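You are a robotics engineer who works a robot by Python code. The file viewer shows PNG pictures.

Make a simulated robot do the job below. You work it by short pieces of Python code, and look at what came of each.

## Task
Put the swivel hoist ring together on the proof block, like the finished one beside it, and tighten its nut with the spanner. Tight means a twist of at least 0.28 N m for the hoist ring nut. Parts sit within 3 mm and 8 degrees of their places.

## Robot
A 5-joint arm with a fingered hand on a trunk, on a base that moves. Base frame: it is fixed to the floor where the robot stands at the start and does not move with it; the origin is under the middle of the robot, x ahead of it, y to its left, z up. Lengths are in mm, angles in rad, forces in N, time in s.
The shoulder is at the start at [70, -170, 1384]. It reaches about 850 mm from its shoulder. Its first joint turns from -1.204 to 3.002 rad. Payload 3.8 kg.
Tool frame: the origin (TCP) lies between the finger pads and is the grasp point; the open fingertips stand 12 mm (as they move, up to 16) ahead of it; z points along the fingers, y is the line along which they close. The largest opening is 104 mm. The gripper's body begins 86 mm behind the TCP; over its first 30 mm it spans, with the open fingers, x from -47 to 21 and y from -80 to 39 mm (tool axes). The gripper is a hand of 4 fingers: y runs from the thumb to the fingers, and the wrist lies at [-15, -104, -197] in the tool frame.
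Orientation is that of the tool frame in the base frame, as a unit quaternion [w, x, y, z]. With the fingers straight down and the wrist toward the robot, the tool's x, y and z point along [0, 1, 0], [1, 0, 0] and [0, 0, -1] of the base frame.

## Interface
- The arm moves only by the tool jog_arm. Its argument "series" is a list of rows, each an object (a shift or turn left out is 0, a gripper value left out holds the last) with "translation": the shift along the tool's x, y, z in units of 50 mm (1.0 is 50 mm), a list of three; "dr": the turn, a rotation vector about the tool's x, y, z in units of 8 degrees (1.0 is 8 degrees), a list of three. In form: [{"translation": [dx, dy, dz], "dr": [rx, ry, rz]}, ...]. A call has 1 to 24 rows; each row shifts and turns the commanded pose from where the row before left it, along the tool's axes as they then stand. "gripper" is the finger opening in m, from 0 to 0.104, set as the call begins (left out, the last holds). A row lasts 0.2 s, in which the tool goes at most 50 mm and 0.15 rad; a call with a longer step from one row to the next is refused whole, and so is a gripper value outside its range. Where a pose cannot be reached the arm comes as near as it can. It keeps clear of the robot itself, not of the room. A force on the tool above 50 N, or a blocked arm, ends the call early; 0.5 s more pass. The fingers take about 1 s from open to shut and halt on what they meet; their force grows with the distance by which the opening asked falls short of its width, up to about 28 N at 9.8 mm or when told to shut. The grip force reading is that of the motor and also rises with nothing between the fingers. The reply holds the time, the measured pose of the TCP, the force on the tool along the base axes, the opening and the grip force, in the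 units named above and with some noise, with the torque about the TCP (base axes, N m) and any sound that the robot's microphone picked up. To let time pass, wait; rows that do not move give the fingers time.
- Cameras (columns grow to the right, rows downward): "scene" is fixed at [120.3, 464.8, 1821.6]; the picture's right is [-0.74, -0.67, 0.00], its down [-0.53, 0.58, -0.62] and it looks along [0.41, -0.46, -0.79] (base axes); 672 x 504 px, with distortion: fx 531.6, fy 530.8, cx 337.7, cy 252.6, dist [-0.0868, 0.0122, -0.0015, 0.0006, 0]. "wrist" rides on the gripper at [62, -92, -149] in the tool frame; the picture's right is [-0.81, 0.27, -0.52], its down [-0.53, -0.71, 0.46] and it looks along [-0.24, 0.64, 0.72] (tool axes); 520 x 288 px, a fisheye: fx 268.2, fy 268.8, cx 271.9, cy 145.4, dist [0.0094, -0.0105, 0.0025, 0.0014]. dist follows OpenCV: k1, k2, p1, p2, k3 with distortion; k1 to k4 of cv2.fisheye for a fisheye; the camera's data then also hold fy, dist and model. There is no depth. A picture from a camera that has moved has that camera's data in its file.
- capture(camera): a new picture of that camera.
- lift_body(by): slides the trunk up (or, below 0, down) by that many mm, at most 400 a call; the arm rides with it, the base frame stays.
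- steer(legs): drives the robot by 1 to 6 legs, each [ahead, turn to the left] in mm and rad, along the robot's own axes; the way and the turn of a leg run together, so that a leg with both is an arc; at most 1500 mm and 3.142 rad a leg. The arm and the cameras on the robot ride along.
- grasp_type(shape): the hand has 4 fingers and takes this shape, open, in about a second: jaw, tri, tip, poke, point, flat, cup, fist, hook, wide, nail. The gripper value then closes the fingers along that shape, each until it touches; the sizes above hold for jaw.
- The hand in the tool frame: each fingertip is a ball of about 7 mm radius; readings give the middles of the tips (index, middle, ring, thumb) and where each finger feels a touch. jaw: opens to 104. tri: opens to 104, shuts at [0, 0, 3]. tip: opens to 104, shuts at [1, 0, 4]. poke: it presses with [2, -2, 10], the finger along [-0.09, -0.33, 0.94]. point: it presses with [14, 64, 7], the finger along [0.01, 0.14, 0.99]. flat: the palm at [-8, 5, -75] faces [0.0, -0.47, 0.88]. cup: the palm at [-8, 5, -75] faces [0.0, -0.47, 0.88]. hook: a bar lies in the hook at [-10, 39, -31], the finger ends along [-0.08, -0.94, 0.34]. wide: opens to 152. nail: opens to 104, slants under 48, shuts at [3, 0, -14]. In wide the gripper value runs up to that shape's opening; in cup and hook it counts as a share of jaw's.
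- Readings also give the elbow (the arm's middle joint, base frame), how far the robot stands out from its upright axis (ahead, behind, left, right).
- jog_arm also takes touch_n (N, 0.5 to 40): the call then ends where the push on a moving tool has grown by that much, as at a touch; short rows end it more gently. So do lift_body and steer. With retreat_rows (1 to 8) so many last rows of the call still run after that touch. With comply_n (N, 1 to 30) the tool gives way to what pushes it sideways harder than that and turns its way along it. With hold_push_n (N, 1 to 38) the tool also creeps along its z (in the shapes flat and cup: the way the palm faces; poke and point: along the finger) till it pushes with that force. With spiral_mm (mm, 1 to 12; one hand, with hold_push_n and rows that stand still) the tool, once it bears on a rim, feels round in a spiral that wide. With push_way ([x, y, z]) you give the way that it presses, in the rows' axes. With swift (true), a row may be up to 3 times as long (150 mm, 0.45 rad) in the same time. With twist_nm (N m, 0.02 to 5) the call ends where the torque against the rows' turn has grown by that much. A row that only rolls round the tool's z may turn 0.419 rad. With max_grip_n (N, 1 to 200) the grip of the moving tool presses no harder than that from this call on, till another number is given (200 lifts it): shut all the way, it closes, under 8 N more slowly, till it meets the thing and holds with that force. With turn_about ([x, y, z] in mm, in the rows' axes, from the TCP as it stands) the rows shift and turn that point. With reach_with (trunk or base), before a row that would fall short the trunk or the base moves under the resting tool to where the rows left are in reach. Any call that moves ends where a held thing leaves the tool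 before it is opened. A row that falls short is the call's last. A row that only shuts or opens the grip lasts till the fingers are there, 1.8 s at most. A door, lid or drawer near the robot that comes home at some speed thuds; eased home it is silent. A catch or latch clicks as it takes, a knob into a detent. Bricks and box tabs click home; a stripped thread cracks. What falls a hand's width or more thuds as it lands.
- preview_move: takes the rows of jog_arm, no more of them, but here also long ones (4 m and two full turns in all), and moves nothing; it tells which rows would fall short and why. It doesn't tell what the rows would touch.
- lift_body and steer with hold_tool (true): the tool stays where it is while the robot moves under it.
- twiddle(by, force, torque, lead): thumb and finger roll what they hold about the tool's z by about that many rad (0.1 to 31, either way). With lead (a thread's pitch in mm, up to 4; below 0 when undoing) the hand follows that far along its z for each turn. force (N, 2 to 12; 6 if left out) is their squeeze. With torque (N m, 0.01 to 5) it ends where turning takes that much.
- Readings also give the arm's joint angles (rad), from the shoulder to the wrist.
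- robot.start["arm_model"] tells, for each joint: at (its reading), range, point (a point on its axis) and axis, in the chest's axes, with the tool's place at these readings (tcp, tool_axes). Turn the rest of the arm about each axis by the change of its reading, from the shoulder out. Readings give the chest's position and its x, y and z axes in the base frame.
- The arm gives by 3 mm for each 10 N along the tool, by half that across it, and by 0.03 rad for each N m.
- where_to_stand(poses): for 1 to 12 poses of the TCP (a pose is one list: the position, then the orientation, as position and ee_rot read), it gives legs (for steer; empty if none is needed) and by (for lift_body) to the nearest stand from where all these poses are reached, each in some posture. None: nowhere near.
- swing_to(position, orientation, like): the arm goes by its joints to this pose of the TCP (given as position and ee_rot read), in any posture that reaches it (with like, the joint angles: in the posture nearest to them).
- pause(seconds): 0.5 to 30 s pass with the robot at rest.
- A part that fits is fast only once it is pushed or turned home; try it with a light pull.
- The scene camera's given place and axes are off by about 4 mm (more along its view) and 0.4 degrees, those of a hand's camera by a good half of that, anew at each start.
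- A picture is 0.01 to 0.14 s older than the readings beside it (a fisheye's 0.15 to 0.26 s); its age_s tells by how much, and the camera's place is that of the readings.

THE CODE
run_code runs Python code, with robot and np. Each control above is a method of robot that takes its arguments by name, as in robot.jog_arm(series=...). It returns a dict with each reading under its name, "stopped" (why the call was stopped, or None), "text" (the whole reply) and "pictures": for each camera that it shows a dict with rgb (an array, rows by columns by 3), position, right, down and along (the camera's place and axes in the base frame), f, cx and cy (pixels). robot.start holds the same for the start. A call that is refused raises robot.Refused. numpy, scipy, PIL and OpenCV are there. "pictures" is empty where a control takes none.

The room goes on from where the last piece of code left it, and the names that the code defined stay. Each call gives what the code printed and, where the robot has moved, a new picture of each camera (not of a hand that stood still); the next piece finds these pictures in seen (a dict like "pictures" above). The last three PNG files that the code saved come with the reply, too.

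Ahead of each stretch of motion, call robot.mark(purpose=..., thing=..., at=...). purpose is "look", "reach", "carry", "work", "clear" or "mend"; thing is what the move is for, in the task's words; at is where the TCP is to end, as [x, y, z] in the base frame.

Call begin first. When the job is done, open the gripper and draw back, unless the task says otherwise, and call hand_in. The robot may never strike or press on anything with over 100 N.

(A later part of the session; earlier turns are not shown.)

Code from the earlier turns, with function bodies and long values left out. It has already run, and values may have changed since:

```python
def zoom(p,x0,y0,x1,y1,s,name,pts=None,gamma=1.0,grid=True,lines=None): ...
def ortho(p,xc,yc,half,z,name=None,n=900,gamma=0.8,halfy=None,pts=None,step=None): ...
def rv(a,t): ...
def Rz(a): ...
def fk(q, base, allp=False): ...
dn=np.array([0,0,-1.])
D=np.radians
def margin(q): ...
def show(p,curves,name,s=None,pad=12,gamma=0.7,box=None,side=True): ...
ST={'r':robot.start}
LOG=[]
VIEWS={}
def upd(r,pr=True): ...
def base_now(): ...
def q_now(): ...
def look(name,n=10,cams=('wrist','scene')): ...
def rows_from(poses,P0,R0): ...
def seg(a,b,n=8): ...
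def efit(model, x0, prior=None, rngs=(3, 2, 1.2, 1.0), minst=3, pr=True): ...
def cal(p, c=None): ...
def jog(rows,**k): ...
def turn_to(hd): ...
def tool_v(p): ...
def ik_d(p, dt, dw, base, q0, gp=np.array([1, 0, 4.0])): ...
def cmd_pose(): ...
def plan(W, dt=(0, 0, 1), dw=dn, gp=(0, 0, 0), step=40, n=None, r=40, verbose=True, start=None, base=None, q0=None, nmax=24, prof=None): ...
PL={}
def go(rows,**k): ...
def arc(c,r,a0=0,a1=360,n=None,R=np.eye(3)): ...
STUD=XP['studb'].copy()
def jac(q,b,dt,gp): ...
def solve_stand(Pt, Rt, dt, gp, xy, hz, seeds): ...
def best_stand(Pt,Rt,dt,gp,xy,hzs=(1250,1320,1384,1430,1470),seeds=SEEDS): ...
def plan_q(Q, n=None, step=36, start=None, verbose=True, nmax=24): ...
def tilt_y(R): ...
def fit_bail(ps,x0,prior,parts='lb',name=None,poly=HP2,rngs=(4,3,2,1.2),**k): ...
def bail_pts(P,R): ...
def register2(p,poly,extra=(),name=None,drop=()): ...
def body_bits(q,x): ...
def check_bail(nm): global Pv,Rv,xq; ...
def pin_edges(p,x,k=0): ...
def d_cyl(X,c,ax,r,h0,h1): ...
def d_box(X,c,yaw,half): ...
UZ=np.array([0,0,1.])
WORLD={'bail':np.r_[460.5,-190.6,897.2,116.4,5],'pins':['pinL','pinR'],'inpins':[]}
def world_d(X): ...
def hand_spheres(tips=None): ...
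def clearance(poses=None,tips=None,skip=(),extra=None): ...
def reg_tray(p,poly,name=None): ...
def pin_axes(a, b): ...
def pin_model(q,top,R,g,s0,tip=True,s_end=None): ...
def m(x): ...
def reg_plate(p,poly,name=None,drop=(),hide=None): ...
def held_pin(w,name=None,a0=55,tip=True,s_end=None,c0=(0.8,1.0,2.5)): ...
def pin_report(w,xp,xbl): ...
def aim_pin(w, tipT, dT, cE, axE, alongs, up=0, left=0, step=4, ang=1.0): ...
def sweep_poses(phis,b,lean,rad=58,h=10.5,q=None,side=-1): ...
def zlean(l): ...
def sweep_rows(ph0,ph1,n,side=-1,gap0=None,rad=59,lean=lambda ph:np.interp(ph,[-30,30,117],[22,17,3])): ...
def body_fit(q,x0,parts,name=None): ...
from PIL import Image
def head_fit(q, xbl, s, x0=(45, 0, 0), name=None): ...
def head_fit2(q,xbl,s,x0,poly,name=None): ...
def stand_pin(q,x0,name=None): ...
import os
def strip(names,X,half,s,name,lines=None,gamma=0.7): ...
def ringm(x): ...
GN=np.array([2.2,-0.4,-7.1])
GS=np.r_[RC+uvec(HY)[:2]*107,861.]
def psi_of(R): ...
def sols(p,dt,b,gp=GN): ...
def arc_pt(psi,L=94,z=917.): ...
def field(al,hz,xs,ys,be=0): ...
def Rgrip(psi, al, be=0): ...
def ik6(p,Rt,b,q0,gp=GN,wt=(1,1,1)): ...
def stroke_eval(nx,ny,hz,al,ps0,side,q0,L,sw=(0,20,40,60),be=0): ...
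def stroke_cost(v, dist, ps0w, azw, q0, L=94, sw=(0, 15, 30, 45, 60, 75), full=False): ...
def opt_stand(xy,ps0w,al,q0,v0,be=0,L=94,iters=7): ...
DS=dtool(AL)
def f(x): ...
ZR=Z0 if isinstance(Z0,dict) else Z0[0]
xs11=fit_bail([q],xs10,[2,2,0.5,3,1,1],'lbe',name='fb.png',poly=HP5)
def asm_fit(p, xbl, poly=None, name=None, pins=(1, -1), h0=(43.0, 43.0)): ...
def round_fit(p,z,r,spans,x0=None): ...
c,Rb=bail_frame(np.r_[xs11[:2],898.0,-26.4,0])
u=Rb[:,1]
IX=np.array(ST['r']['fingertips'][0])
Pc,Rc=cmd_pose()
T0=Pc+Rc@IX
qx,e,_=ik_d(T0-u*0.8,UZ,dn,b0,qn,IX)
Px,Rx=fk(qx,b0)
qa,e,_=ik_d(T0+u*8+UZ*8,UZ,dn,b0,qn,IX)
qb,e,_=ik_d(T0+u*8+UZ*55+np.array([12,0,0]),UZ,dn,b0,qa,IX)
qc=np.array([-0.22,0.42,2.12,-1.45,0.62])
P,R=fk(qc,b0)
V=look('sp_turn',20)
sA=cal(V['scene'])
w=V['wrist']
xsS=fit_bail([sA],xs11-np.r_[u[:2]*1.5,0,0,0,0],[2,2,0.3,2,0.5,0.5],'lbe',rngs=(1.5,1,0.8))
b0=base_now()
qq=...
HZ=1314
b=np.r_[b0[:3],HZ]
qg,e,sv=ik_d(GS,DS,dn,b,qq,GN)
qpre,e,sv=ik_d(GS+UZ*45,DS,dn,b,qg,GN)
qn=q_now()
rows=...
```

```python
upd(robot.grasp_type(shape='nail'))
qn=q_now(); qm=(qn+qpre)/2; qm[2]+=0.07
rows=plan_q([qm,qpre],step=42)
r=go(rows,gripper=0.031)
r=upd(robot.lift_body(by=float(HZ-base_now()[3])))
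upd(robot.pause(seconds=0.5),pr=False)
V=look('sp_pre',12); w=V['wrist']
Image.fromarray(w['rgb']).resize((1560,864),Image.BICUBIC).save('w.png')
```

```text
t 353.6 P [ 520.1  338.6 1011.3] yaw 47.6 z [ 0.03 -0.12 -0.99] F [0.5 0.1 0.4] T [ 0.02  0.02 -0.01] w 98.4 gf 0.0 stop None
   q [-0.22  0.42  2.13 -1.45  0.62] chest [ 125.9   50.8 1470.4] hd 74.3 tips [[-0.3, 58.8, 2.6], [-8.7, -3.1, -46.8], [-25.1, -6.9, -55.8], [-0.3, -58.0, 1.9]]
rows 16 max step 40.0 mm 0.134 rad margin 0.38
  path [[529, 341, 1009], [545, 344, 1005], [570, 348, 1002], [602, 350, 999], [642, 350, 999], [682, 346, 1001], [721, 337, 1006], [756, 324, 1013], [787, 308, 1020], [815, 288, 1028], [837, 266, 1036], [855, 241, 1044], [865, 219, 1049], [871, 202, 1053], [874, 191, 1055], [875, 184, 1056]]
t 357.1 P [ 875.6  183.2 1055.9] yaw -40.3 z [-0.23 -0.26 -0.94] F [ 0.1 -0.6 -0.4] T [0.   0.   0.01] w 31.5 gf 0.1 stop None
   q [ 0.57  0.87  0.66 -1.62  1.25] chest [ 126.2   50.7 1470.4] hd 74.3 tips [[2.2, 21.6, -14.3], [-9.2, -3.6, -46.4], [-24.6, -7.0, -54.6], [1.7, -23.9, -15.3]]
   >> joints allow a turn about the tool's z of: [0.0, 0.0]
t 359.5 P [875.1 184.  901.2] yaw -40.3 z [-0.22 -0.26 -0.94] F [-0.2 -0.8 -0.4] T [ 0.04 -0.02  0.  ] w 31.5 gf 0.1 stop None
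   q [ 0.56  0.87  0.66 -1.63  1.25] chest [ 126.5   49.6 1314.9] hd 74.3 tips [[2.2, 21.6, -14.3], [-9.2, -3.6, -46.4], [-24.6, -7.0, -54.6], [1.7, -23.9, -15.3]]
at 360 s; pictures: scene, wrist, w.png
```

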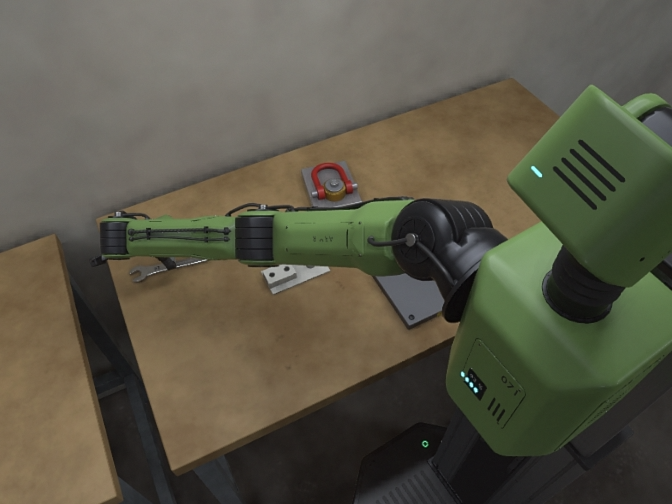

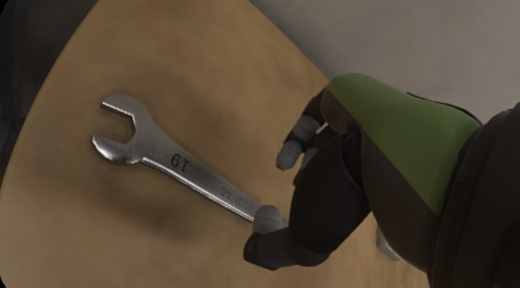

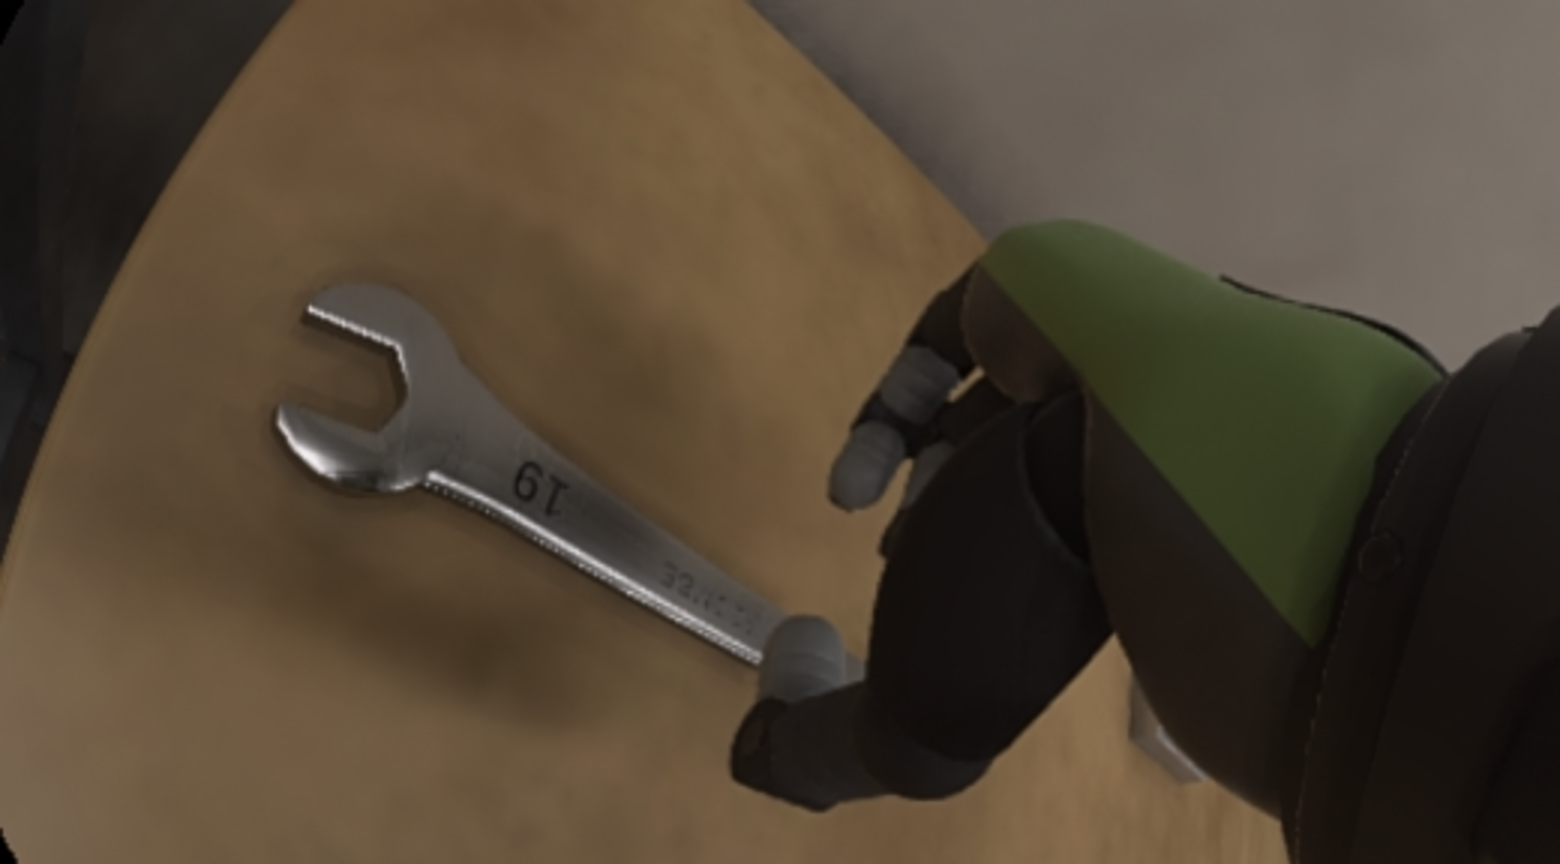

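```python
qS=cal(w); print(qS['position'])
a=ortho(qS,905,235,62,868,n=1100,step=10,gamma=0.7); Image.fromarray(a).save('o.png')
zoom(w,84,86,184,186,11,'z.png',gamma=0.6)
```

```text
[ 873.23  323.65 1019.04]
at 360 s; pictures: o.png, z.png
```

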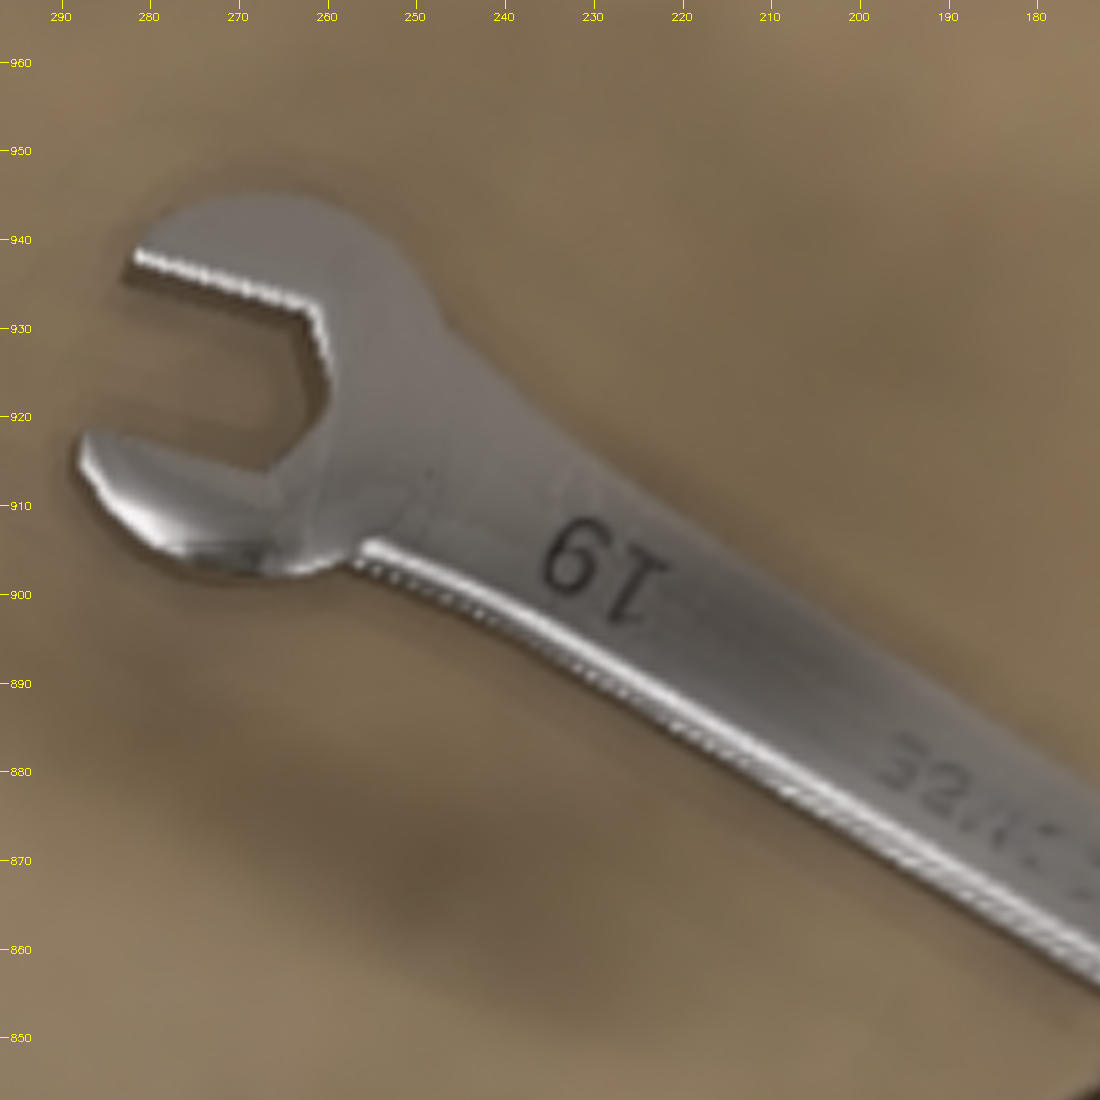

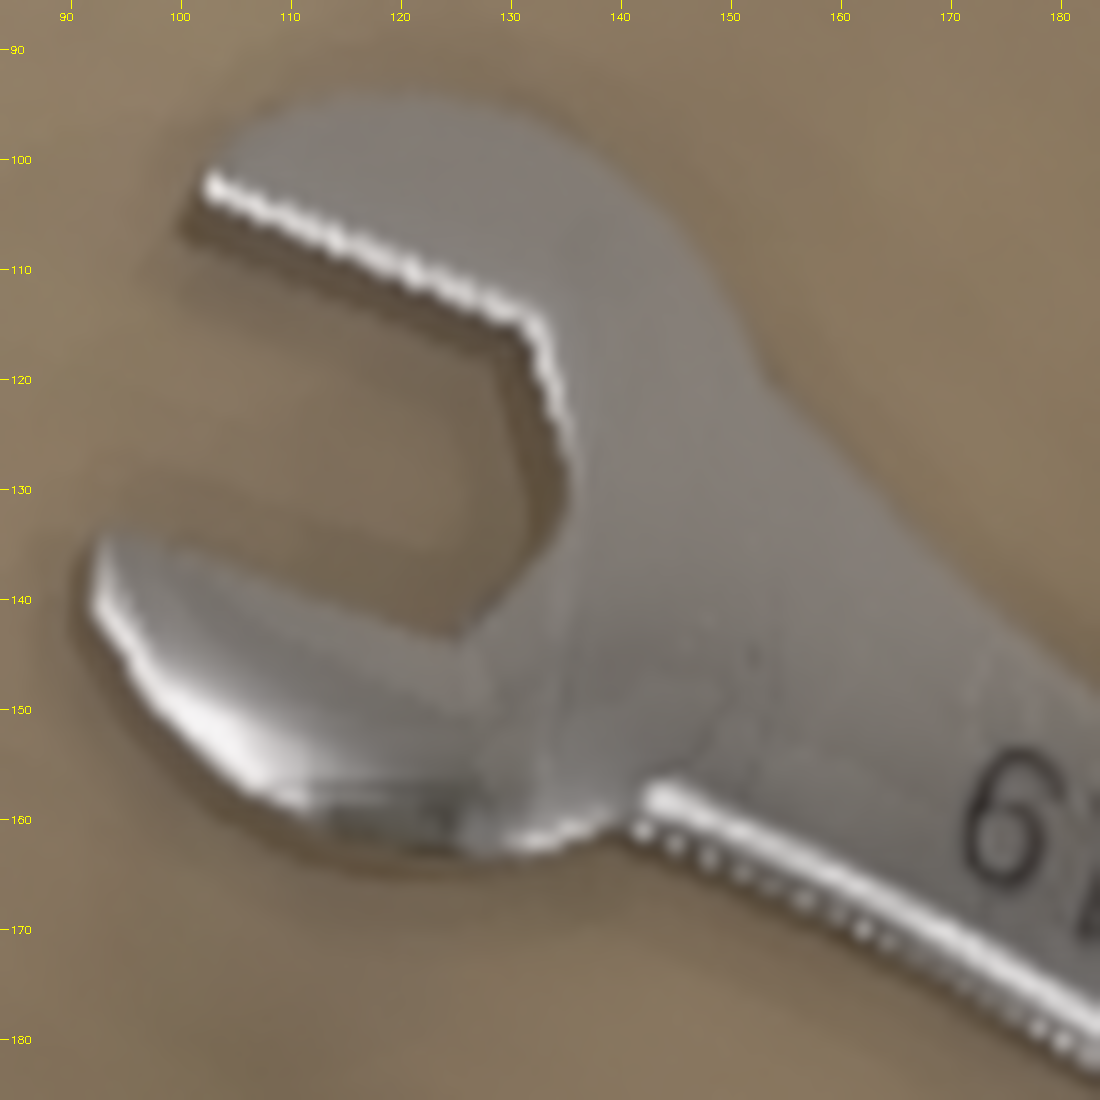

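```python
GS=np.array([877.6,189.0,860.3]); GN=np.array([2.1,-1.0,-7.1])
Pc,Rc=cmd_pose(); Pv,Rv=tool_v(w); off=(Pc+Rc@GN)-(Pv+Rv@GN); print('off',off,Pv+Rv@GN,Rv@DS)
off[2]=0
rows=plan([GS+off+UZ*22,GS+off+UZ*7],dt=DS,dw=dn,gp=GN,step=9,r=6,start=(Pc,Rc)); P1,R1=PL['poses'][-1]; q1=PL['qs'][-1]
rows+=plan([GS+off-UZ*1.5],dt=DS,dw=dn,gp=GN,n=5,start=(P1,R1),q0=q1)
r=go(rows,touch_n=2.5)
upd(robot.pause(seconds=0.5)); 
V=look('sp_at',12); w=V['wrist']
Pv,Rv=tool_v(w); print('GN seen',Pv+Rv@GN)
zoom(w,200,110,340,270,7,'z.png',gamma=0.6)
qS2=cal(w); Image.fromarray(ortho(qS2,905,235,62,868,n=1100,step=10,gamma=0.7,pts=[Pv+Rv@np.array(ST['r']['fingertips'][i]) for i in (0,3)])).save('o.png')
```

```text
off [ 1.36  0.36 -1.12] [875.94 188.06 907.37] [-0.  0. -1.]
rows 6 max step 8.5 mm 0.035 rad ik err 0.00 end q [ 0.49  0.83  0.66 -1.46  1.19] margin 0.40 yaw -30.7
rows 5 max step 2.2 mm 0.010 rad ik err 0.00 end q [ 0.47  0.82  0.66 -1.43  1.17] margin 0.55 yaw -28.6
t 363.3 P [878.3 184.7 854.6] yaw -29.1 z [-0.17 -0.3  -0.94] F [-0.3 -0.3  1.6] T [0.   0.01 0.05] w 31.5 gf 0.1 stop stopped in row 11: the force on the tool changed by as much as was asked; the commanded pose now lies on the row's line, as far along as the tool got
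   q [ 0.48  0.83  0.66 -1.44  1.18] chest [ 126.1   51.4 1312.7] hd 74.3 tips [[2.2, 21.6, -14.3], [-9.2, -3.6, -46.4], [-24.6, -7.0, -54.6], [1.7, -23.9, -15.3]]
   >> touch: [[6.3, 17.8, -6.7], -, -, -]
   >> joints allow a turn about the tool's z of: [0.0, 0.0]
   >> stopped in row 11: the force on the tool changed by as much as was asked; the commanded pose now lies on the row's line, as far along as the tool got
t 363.8 P [878.3 184.9 854.8] yaw -29.1 z [-0.17 -0.3  -0.94] F [-0.5  0.9  2.7] T [-0.02 -0.06  0.02] w 31.2 gf 0.1 stop None
   q [ 0.47  0.83  0.66 -1.44  1.18] chest [ 126.    51.6 1312.7] hd 74.3 tips [[2.2, 21.6, -14.3], [-9.2, -3.6, -46.4], [-24.6, -7.0, -54.6], [1.7, -23.9, -15.3]]
   >> mean force: [-0.59, 0.81, 1.66]
   >> touch: [[5.8, 18.0, -7.2], -, -, -]
GN seen [879.1  190.02 862.31]
at 364 s; pictures: scene, wrist, z.png, o.png
```

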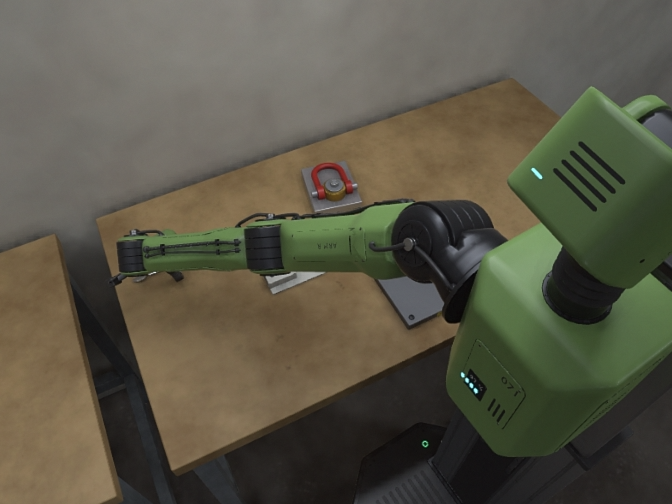

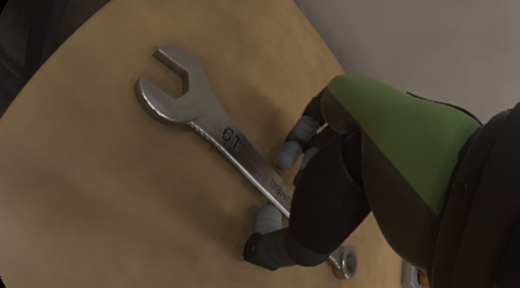

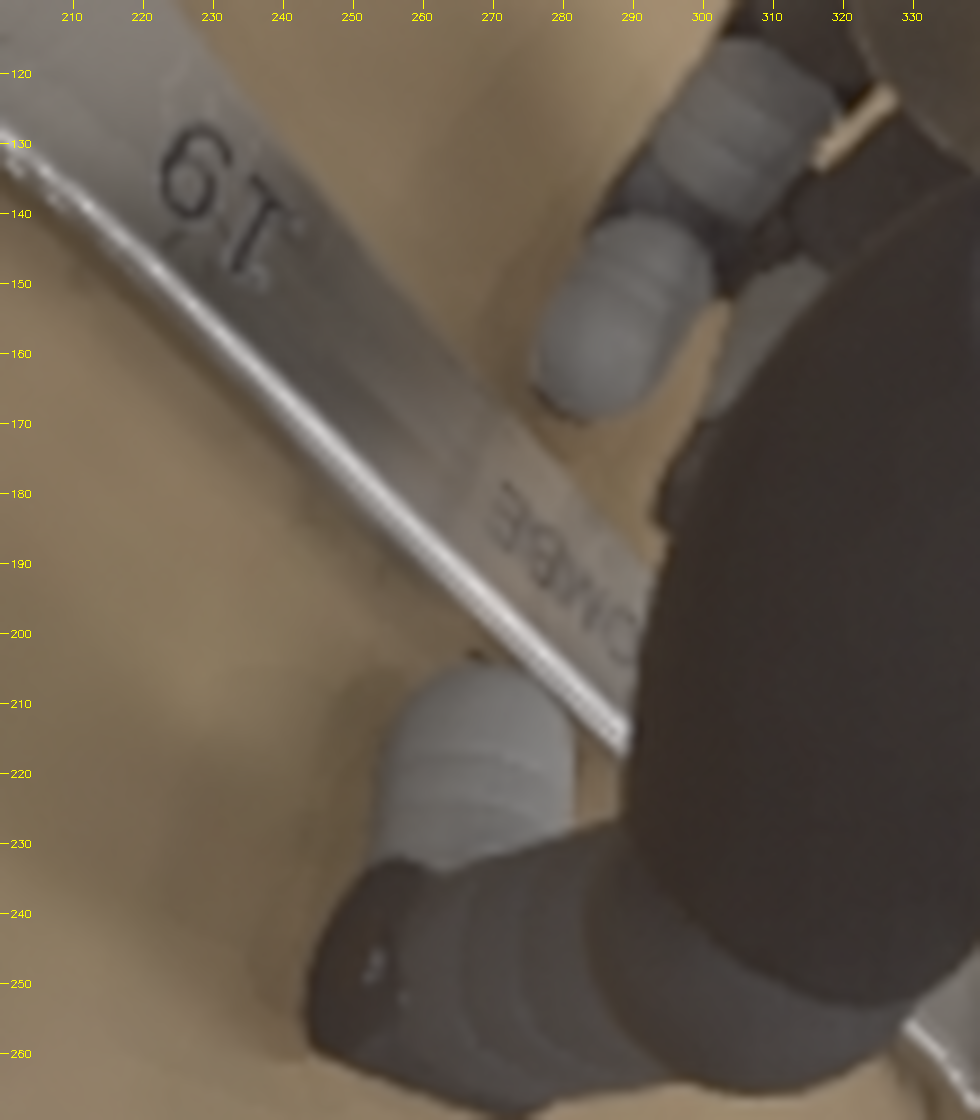

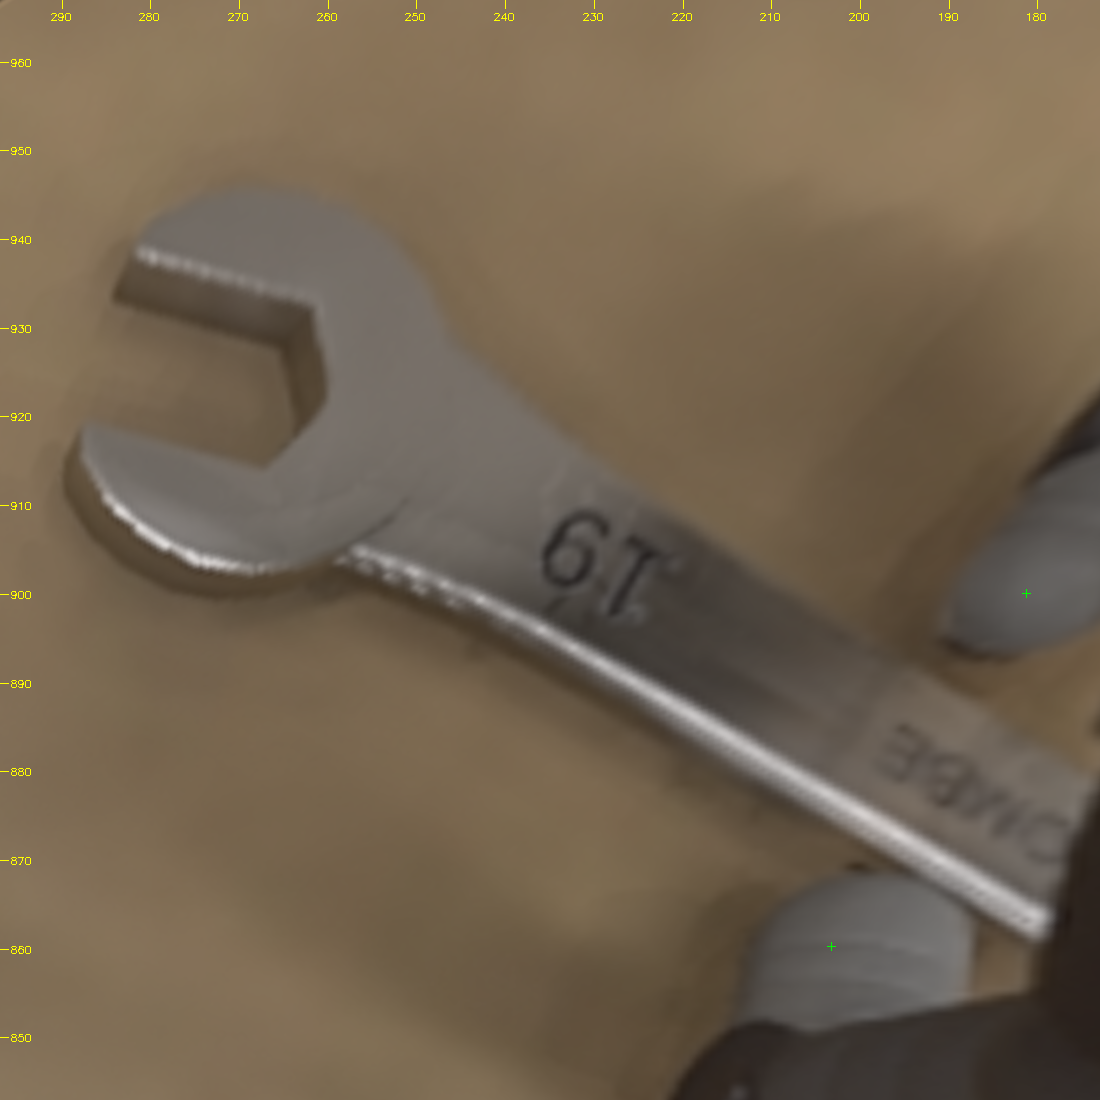

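```python
r=jog([ZR]*5,gripper=0.0,max_grip_n=18,hold_push_n=2.5,push_way=[float(x) for x in DS])
V=look('sp_grip',10); w=V['wrist']
Pv,Rv=tool_v(w); print('GN seen',Pv+Rv@GN)
qS3=cal(w); Image.fromarray(ortho(qS3,905,235,62,868,n=1100,step=10,gamma=0.7,pts=[Pv+Rv@np.array(ST['r']['fingertips'][i]) for i in (0,3)])).save('o.png')
```

```text
t 366.1 P [878.4 185.1 854.5] yaw -29.1 z [-0.16 -0.3  -0.94] F [-0.3 -1.1  3.3] T [ 0.07 -0.1   0.02] w 14.9 gf 18.3 stop None
   q [ 0.48  0.83  0.66 -1.44  1.18] chest [ 125.7   51.2 1312.7] hd 74.3 tips [[3.2, 14.1, -14.4], [-8.8, -3.6, -58.2], [-24.9, -5.3, -65.2], [3.0, -15.9, -15.2]]
   >> mean force: [-0.58, -0.81, 2.42]
   >> touch: [[0.4, 8.3, -10.0], -, -, [2.7, -10.7, -11.4]]
   >> joints allow a turn about the tool's z of: [0.0, 0.0]
GN seen [879.46 190.04 861.79]
at 366 s; pictures: scene, wrist, o.png
```

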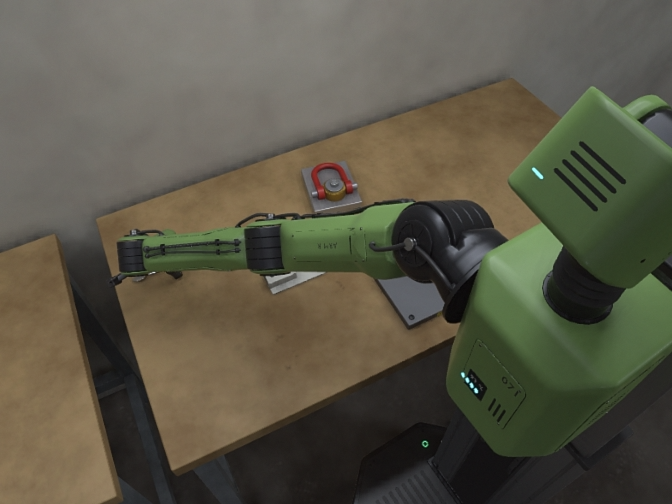

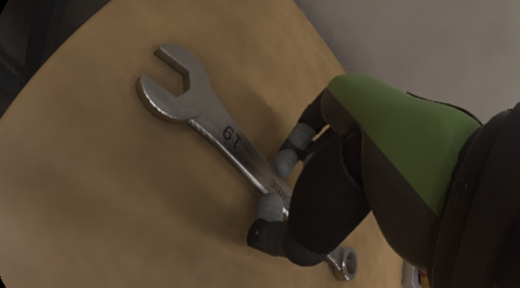

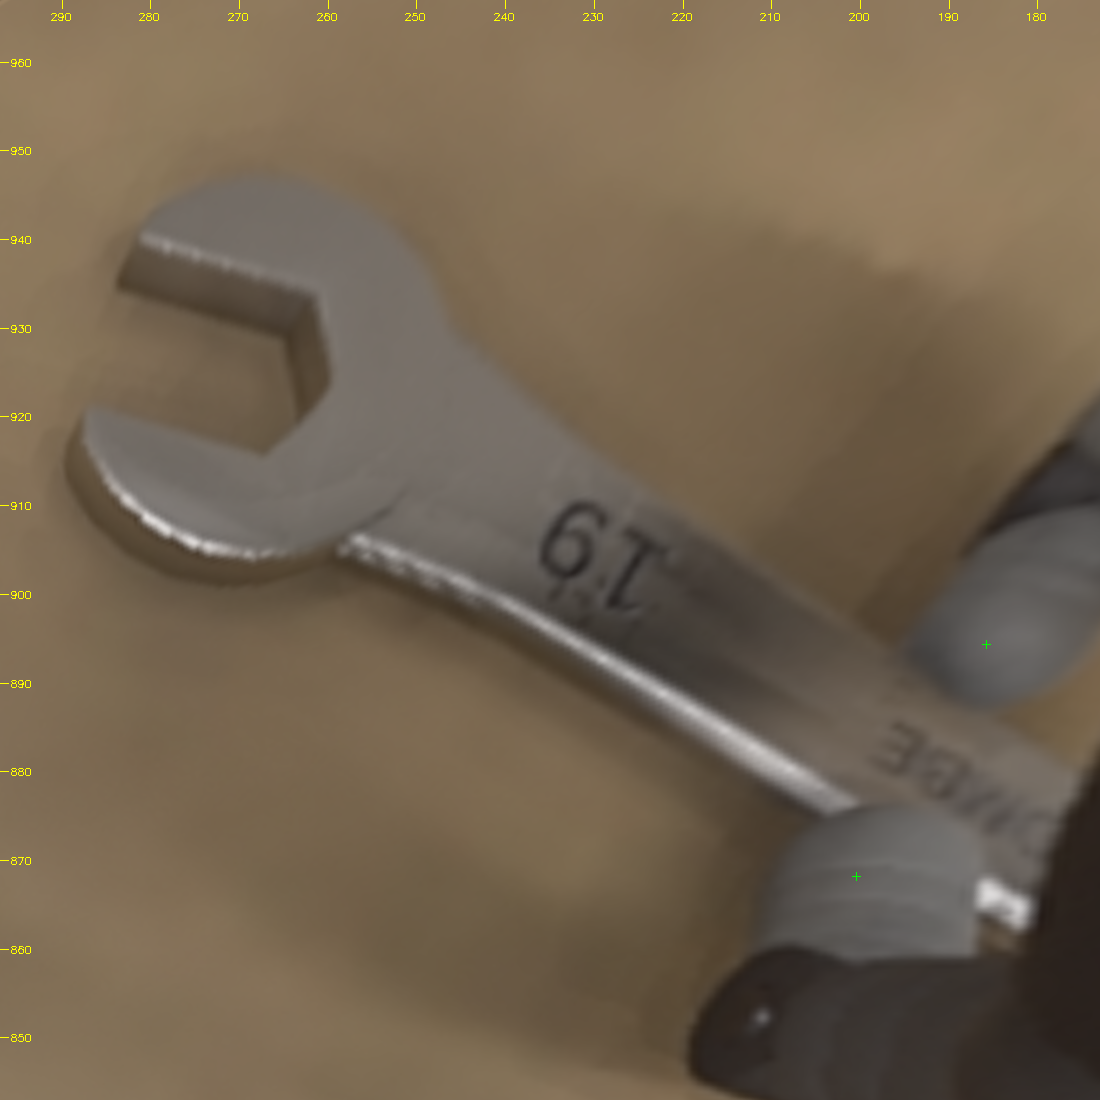

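```python
robot.mark(purpose='carry',thing='spanner',at=[527.,-254.,912.])
r=upd(robot.lift_body(by=10.0))
upd(robot.pause(seconds=0.8))
V=look('sp_lift',10); w=V['wrist']
A=VIEWS['sp_grip']['wrist']['f32']; B=w['f32']
zoom(VIEWS['sp_grip']['wrist'],120,30,380,288,3,'_a.png',gamma=0.6); zoom(w,120,30,380,288,3,'_b.png',gamma=0.6)
Image.fromarray(np.hstack([np.array(Image.open('_a.png')),np.array(Image.open('_b.png'))])).save('z.png'); os.remove('_a.png'); os.remove('_b.png')
```

```text
t 367.0 P [879.5 184.9 864.3] yaw -29.2 z [-0.17 -0.3  -0.94] F [-0.4 -0.2 -0.8] T [ 0.03 -0.02  0.  ] w 14.4 gf 14.5 stop None
   q [ 0.48  0.83  0.67 -1.45  1.17] chest [ 126.    51.3 1320. ] hd 74.3 tips [[3.2, 14.1, -14.4], [-8.6, -2.5, -60.5], [-25.1, -4.5, -66.6], [3.0, -15.9, -15.2]]
   >> touch: [[0.9, 9.4, -10.4], -, -, [1.4, -9.5, -11.2]]
t 367.8 P [879.  185.  864.6] yaw -28.8 z [-0.17 -0.31 -0.94] F [-0.2 -0.7  0. ] T [-0.01 -0.03 -0.04] w 11.9 gf 18.1 stop None
   q [ 0.47  0.83  0.67 -1.45  1.17] chest [ 125.8   51.1 1319.3] hd 74.3 tips [[13.0, 11.5, -13.2], [-9.3, -2.5, -58.2], [-25.1, -4.5, -66.6], [1.1, -13.1, -16.8]]
   >> mean force: [0.0, -0.08, -1.15]
   >> touch: [[11.3, 8.4, -7.7], -, -, [2.3, -8.6, -15.3]]
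at 368 s; pictures: scene, wrist, z.png
```

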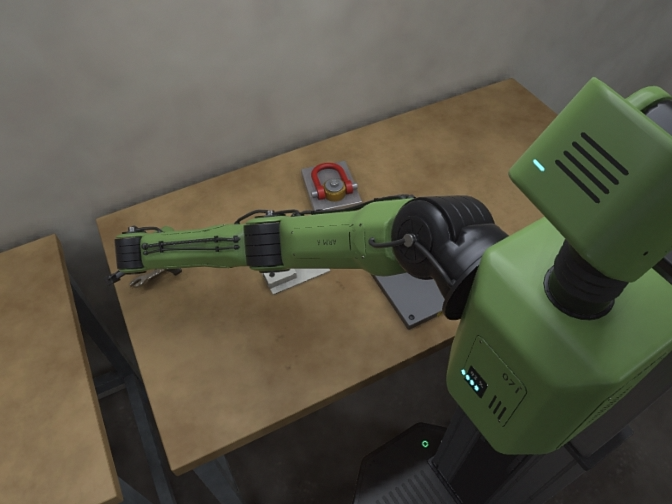

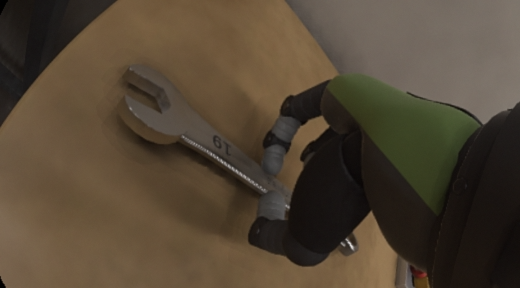

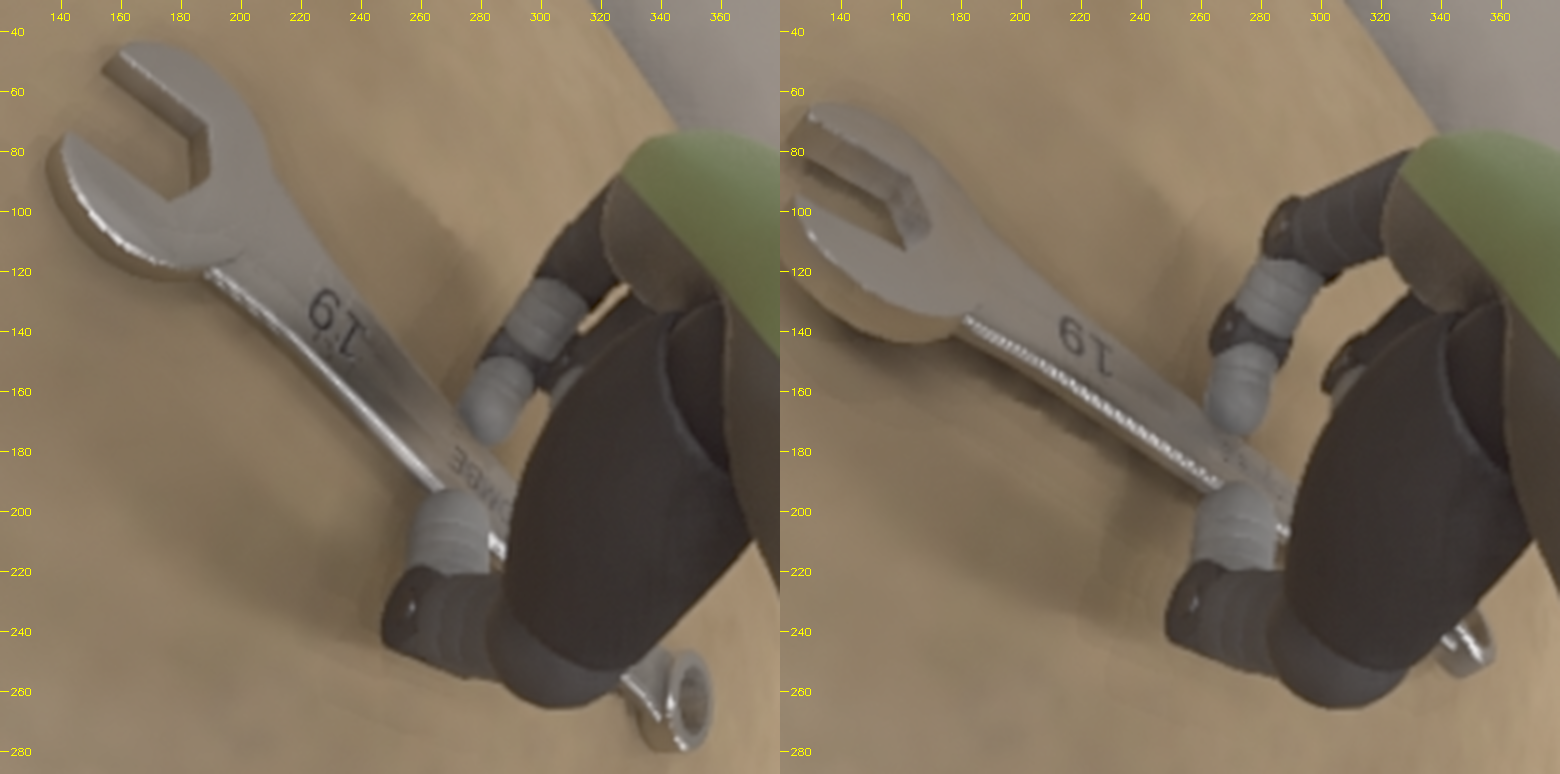

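```python
qA=cal(VIEWS['sp_at']['wrist']); qP=cal(VIEWS['sp_pre']['wrist'])
SG=dict(g=9.65,xb=-5.5,xt=15.3,xa=-10.6,cx=-1.0,ro=21.3,th=7.3,hw=9.5,ha=-15.2,ht=-0.4,hb=-5.4,L=201.2)
def sp_frame(x):
    # x: nut centre on the jaw's top plane (3), yaw, pitch (nose down +), roll (left side up +)
    R=Rz(D(x[3]))@rv(np.array([0,1.,0]),D(x[4]))@rv(np.array([1.,0,0]),D(x[5])); return np.array(x[:3]),R
def sp_curves(g,parts='jhr'):
    o=[]; P=lambda a,b,z:np.array([a,b,z]); th=g['th']
    if 'j' in parts:
        o+=[seg(P(g['xb']+2,g['g'],-0.3),P(g['xt']-2,g['g'],-0.3),9), seg(P(g['xb']+2,-g['g'],-th+0.3),P(g['xt']-2,-g['g'],-th+0.3),9),
            seg(P(g['xb']-0.8,g['g']-1.5,-0.3),P(g['xa']+1.6,3.0,-0.3),4), seg(P(g['xb']-0.8,-g['g']+1.5,-th+0.3),P(g['xa']+1.6,-3.0,-th+0.3),4),
            arc(P(g['cx'],0,-0.3),g['ro'],-140,-70,n=12), arc(P(g['cx'],0,-th+0.3),g['ro'],65,105,n=7)]
    Rh=Rz(D(g['ha']))
    if 'h' in parts:
        o+=[seg(Rh@P(-50,-g['hw'],g['ht']-0.8),Rh@P(-78,-g['hw'],g['ht']-0.8),8), seg(Rh@P(-50,g['hw'],g['hb']+0.8),Rh@P(-78,g['hw'],g['hb']+0.8),8)]
    if 'r' in parts:
        c=Rh@P(-g['L'],0,0); o+=[arc(c+[0,0,1.9],15.0,130,240,n=9), arc(c+[0,0,1.9],10.5,0,360,n=12)]
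    return o
def sp_edges(p,x,g=None,parts='jhr'):
    c,R=sp_frame(x); return [(c+X@R.T,c+Xt@R.T) for X,Xt in sp_curves(g or SG,parts)]
keys=['g','xa','cx','ro','th','hw','ha']
def m(v):
    g=dict(SG,**dict(zip(keys,v[8:]))); xa=np.r_[v[:3],v[3],0.5,0]; xb=np.r_[v[4:7],v[7],0.5,0]
    return [(qA,e) for e in sp_edges(qA,xa,g,'jh')]+[(qP,e) for e in sp_edges(qP,xb,g,'jh')]
v0=np.r_[924.6,269.8,868,74.6,924.2,269.8,868,74.6,[SG[k] for k in keys]]
v=efit(m,v0,prior=[1,1,0.3,2,1,1,0.3,2,0.3,0.7,1,1,1,1,0.7],rngs=(2,1.5,1.2))
SG.update(dict(zip(keys,v[8:]))); print(SG); XSP0=np.r_[v[:4],0.5,0]
show(qA,[X for X,_ in sp_edges(qA,XSP0)],'a.png',side=False,s=5)
qL=cal(w)
xl=XSP0+[0,0,0,3,3,25]
show(qL,[X for X,_ in sp_edges(qL,xl)],'b.png',side=False,s=5)
```

```text
fit [925.   269.61 868.02  74.42 924.23 269.43 868.02  74.23   9.74 -10.7   -1.82  21.79   7.44   9.59 -14.5 ] rms 0.24 px n 131
{'g': np.float64(9.7362957918698), 'xb': -5.5, 'xt': 15.3, 'xa': np.float64(-10.697886975536415), 'cx': np.float64(-1.8207628994759224), 'ro': np.float64(21.78744876425076), 'th': np.float64(7.4377269127436945), 'hw': np.float64(9.592168220574179), 'ha': np.float64(-14.500808682794679), 'ht': -0.4, 'hb': -5.4, 'L': 201.2}
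at 368 s; pictures: a.png, b.png
```

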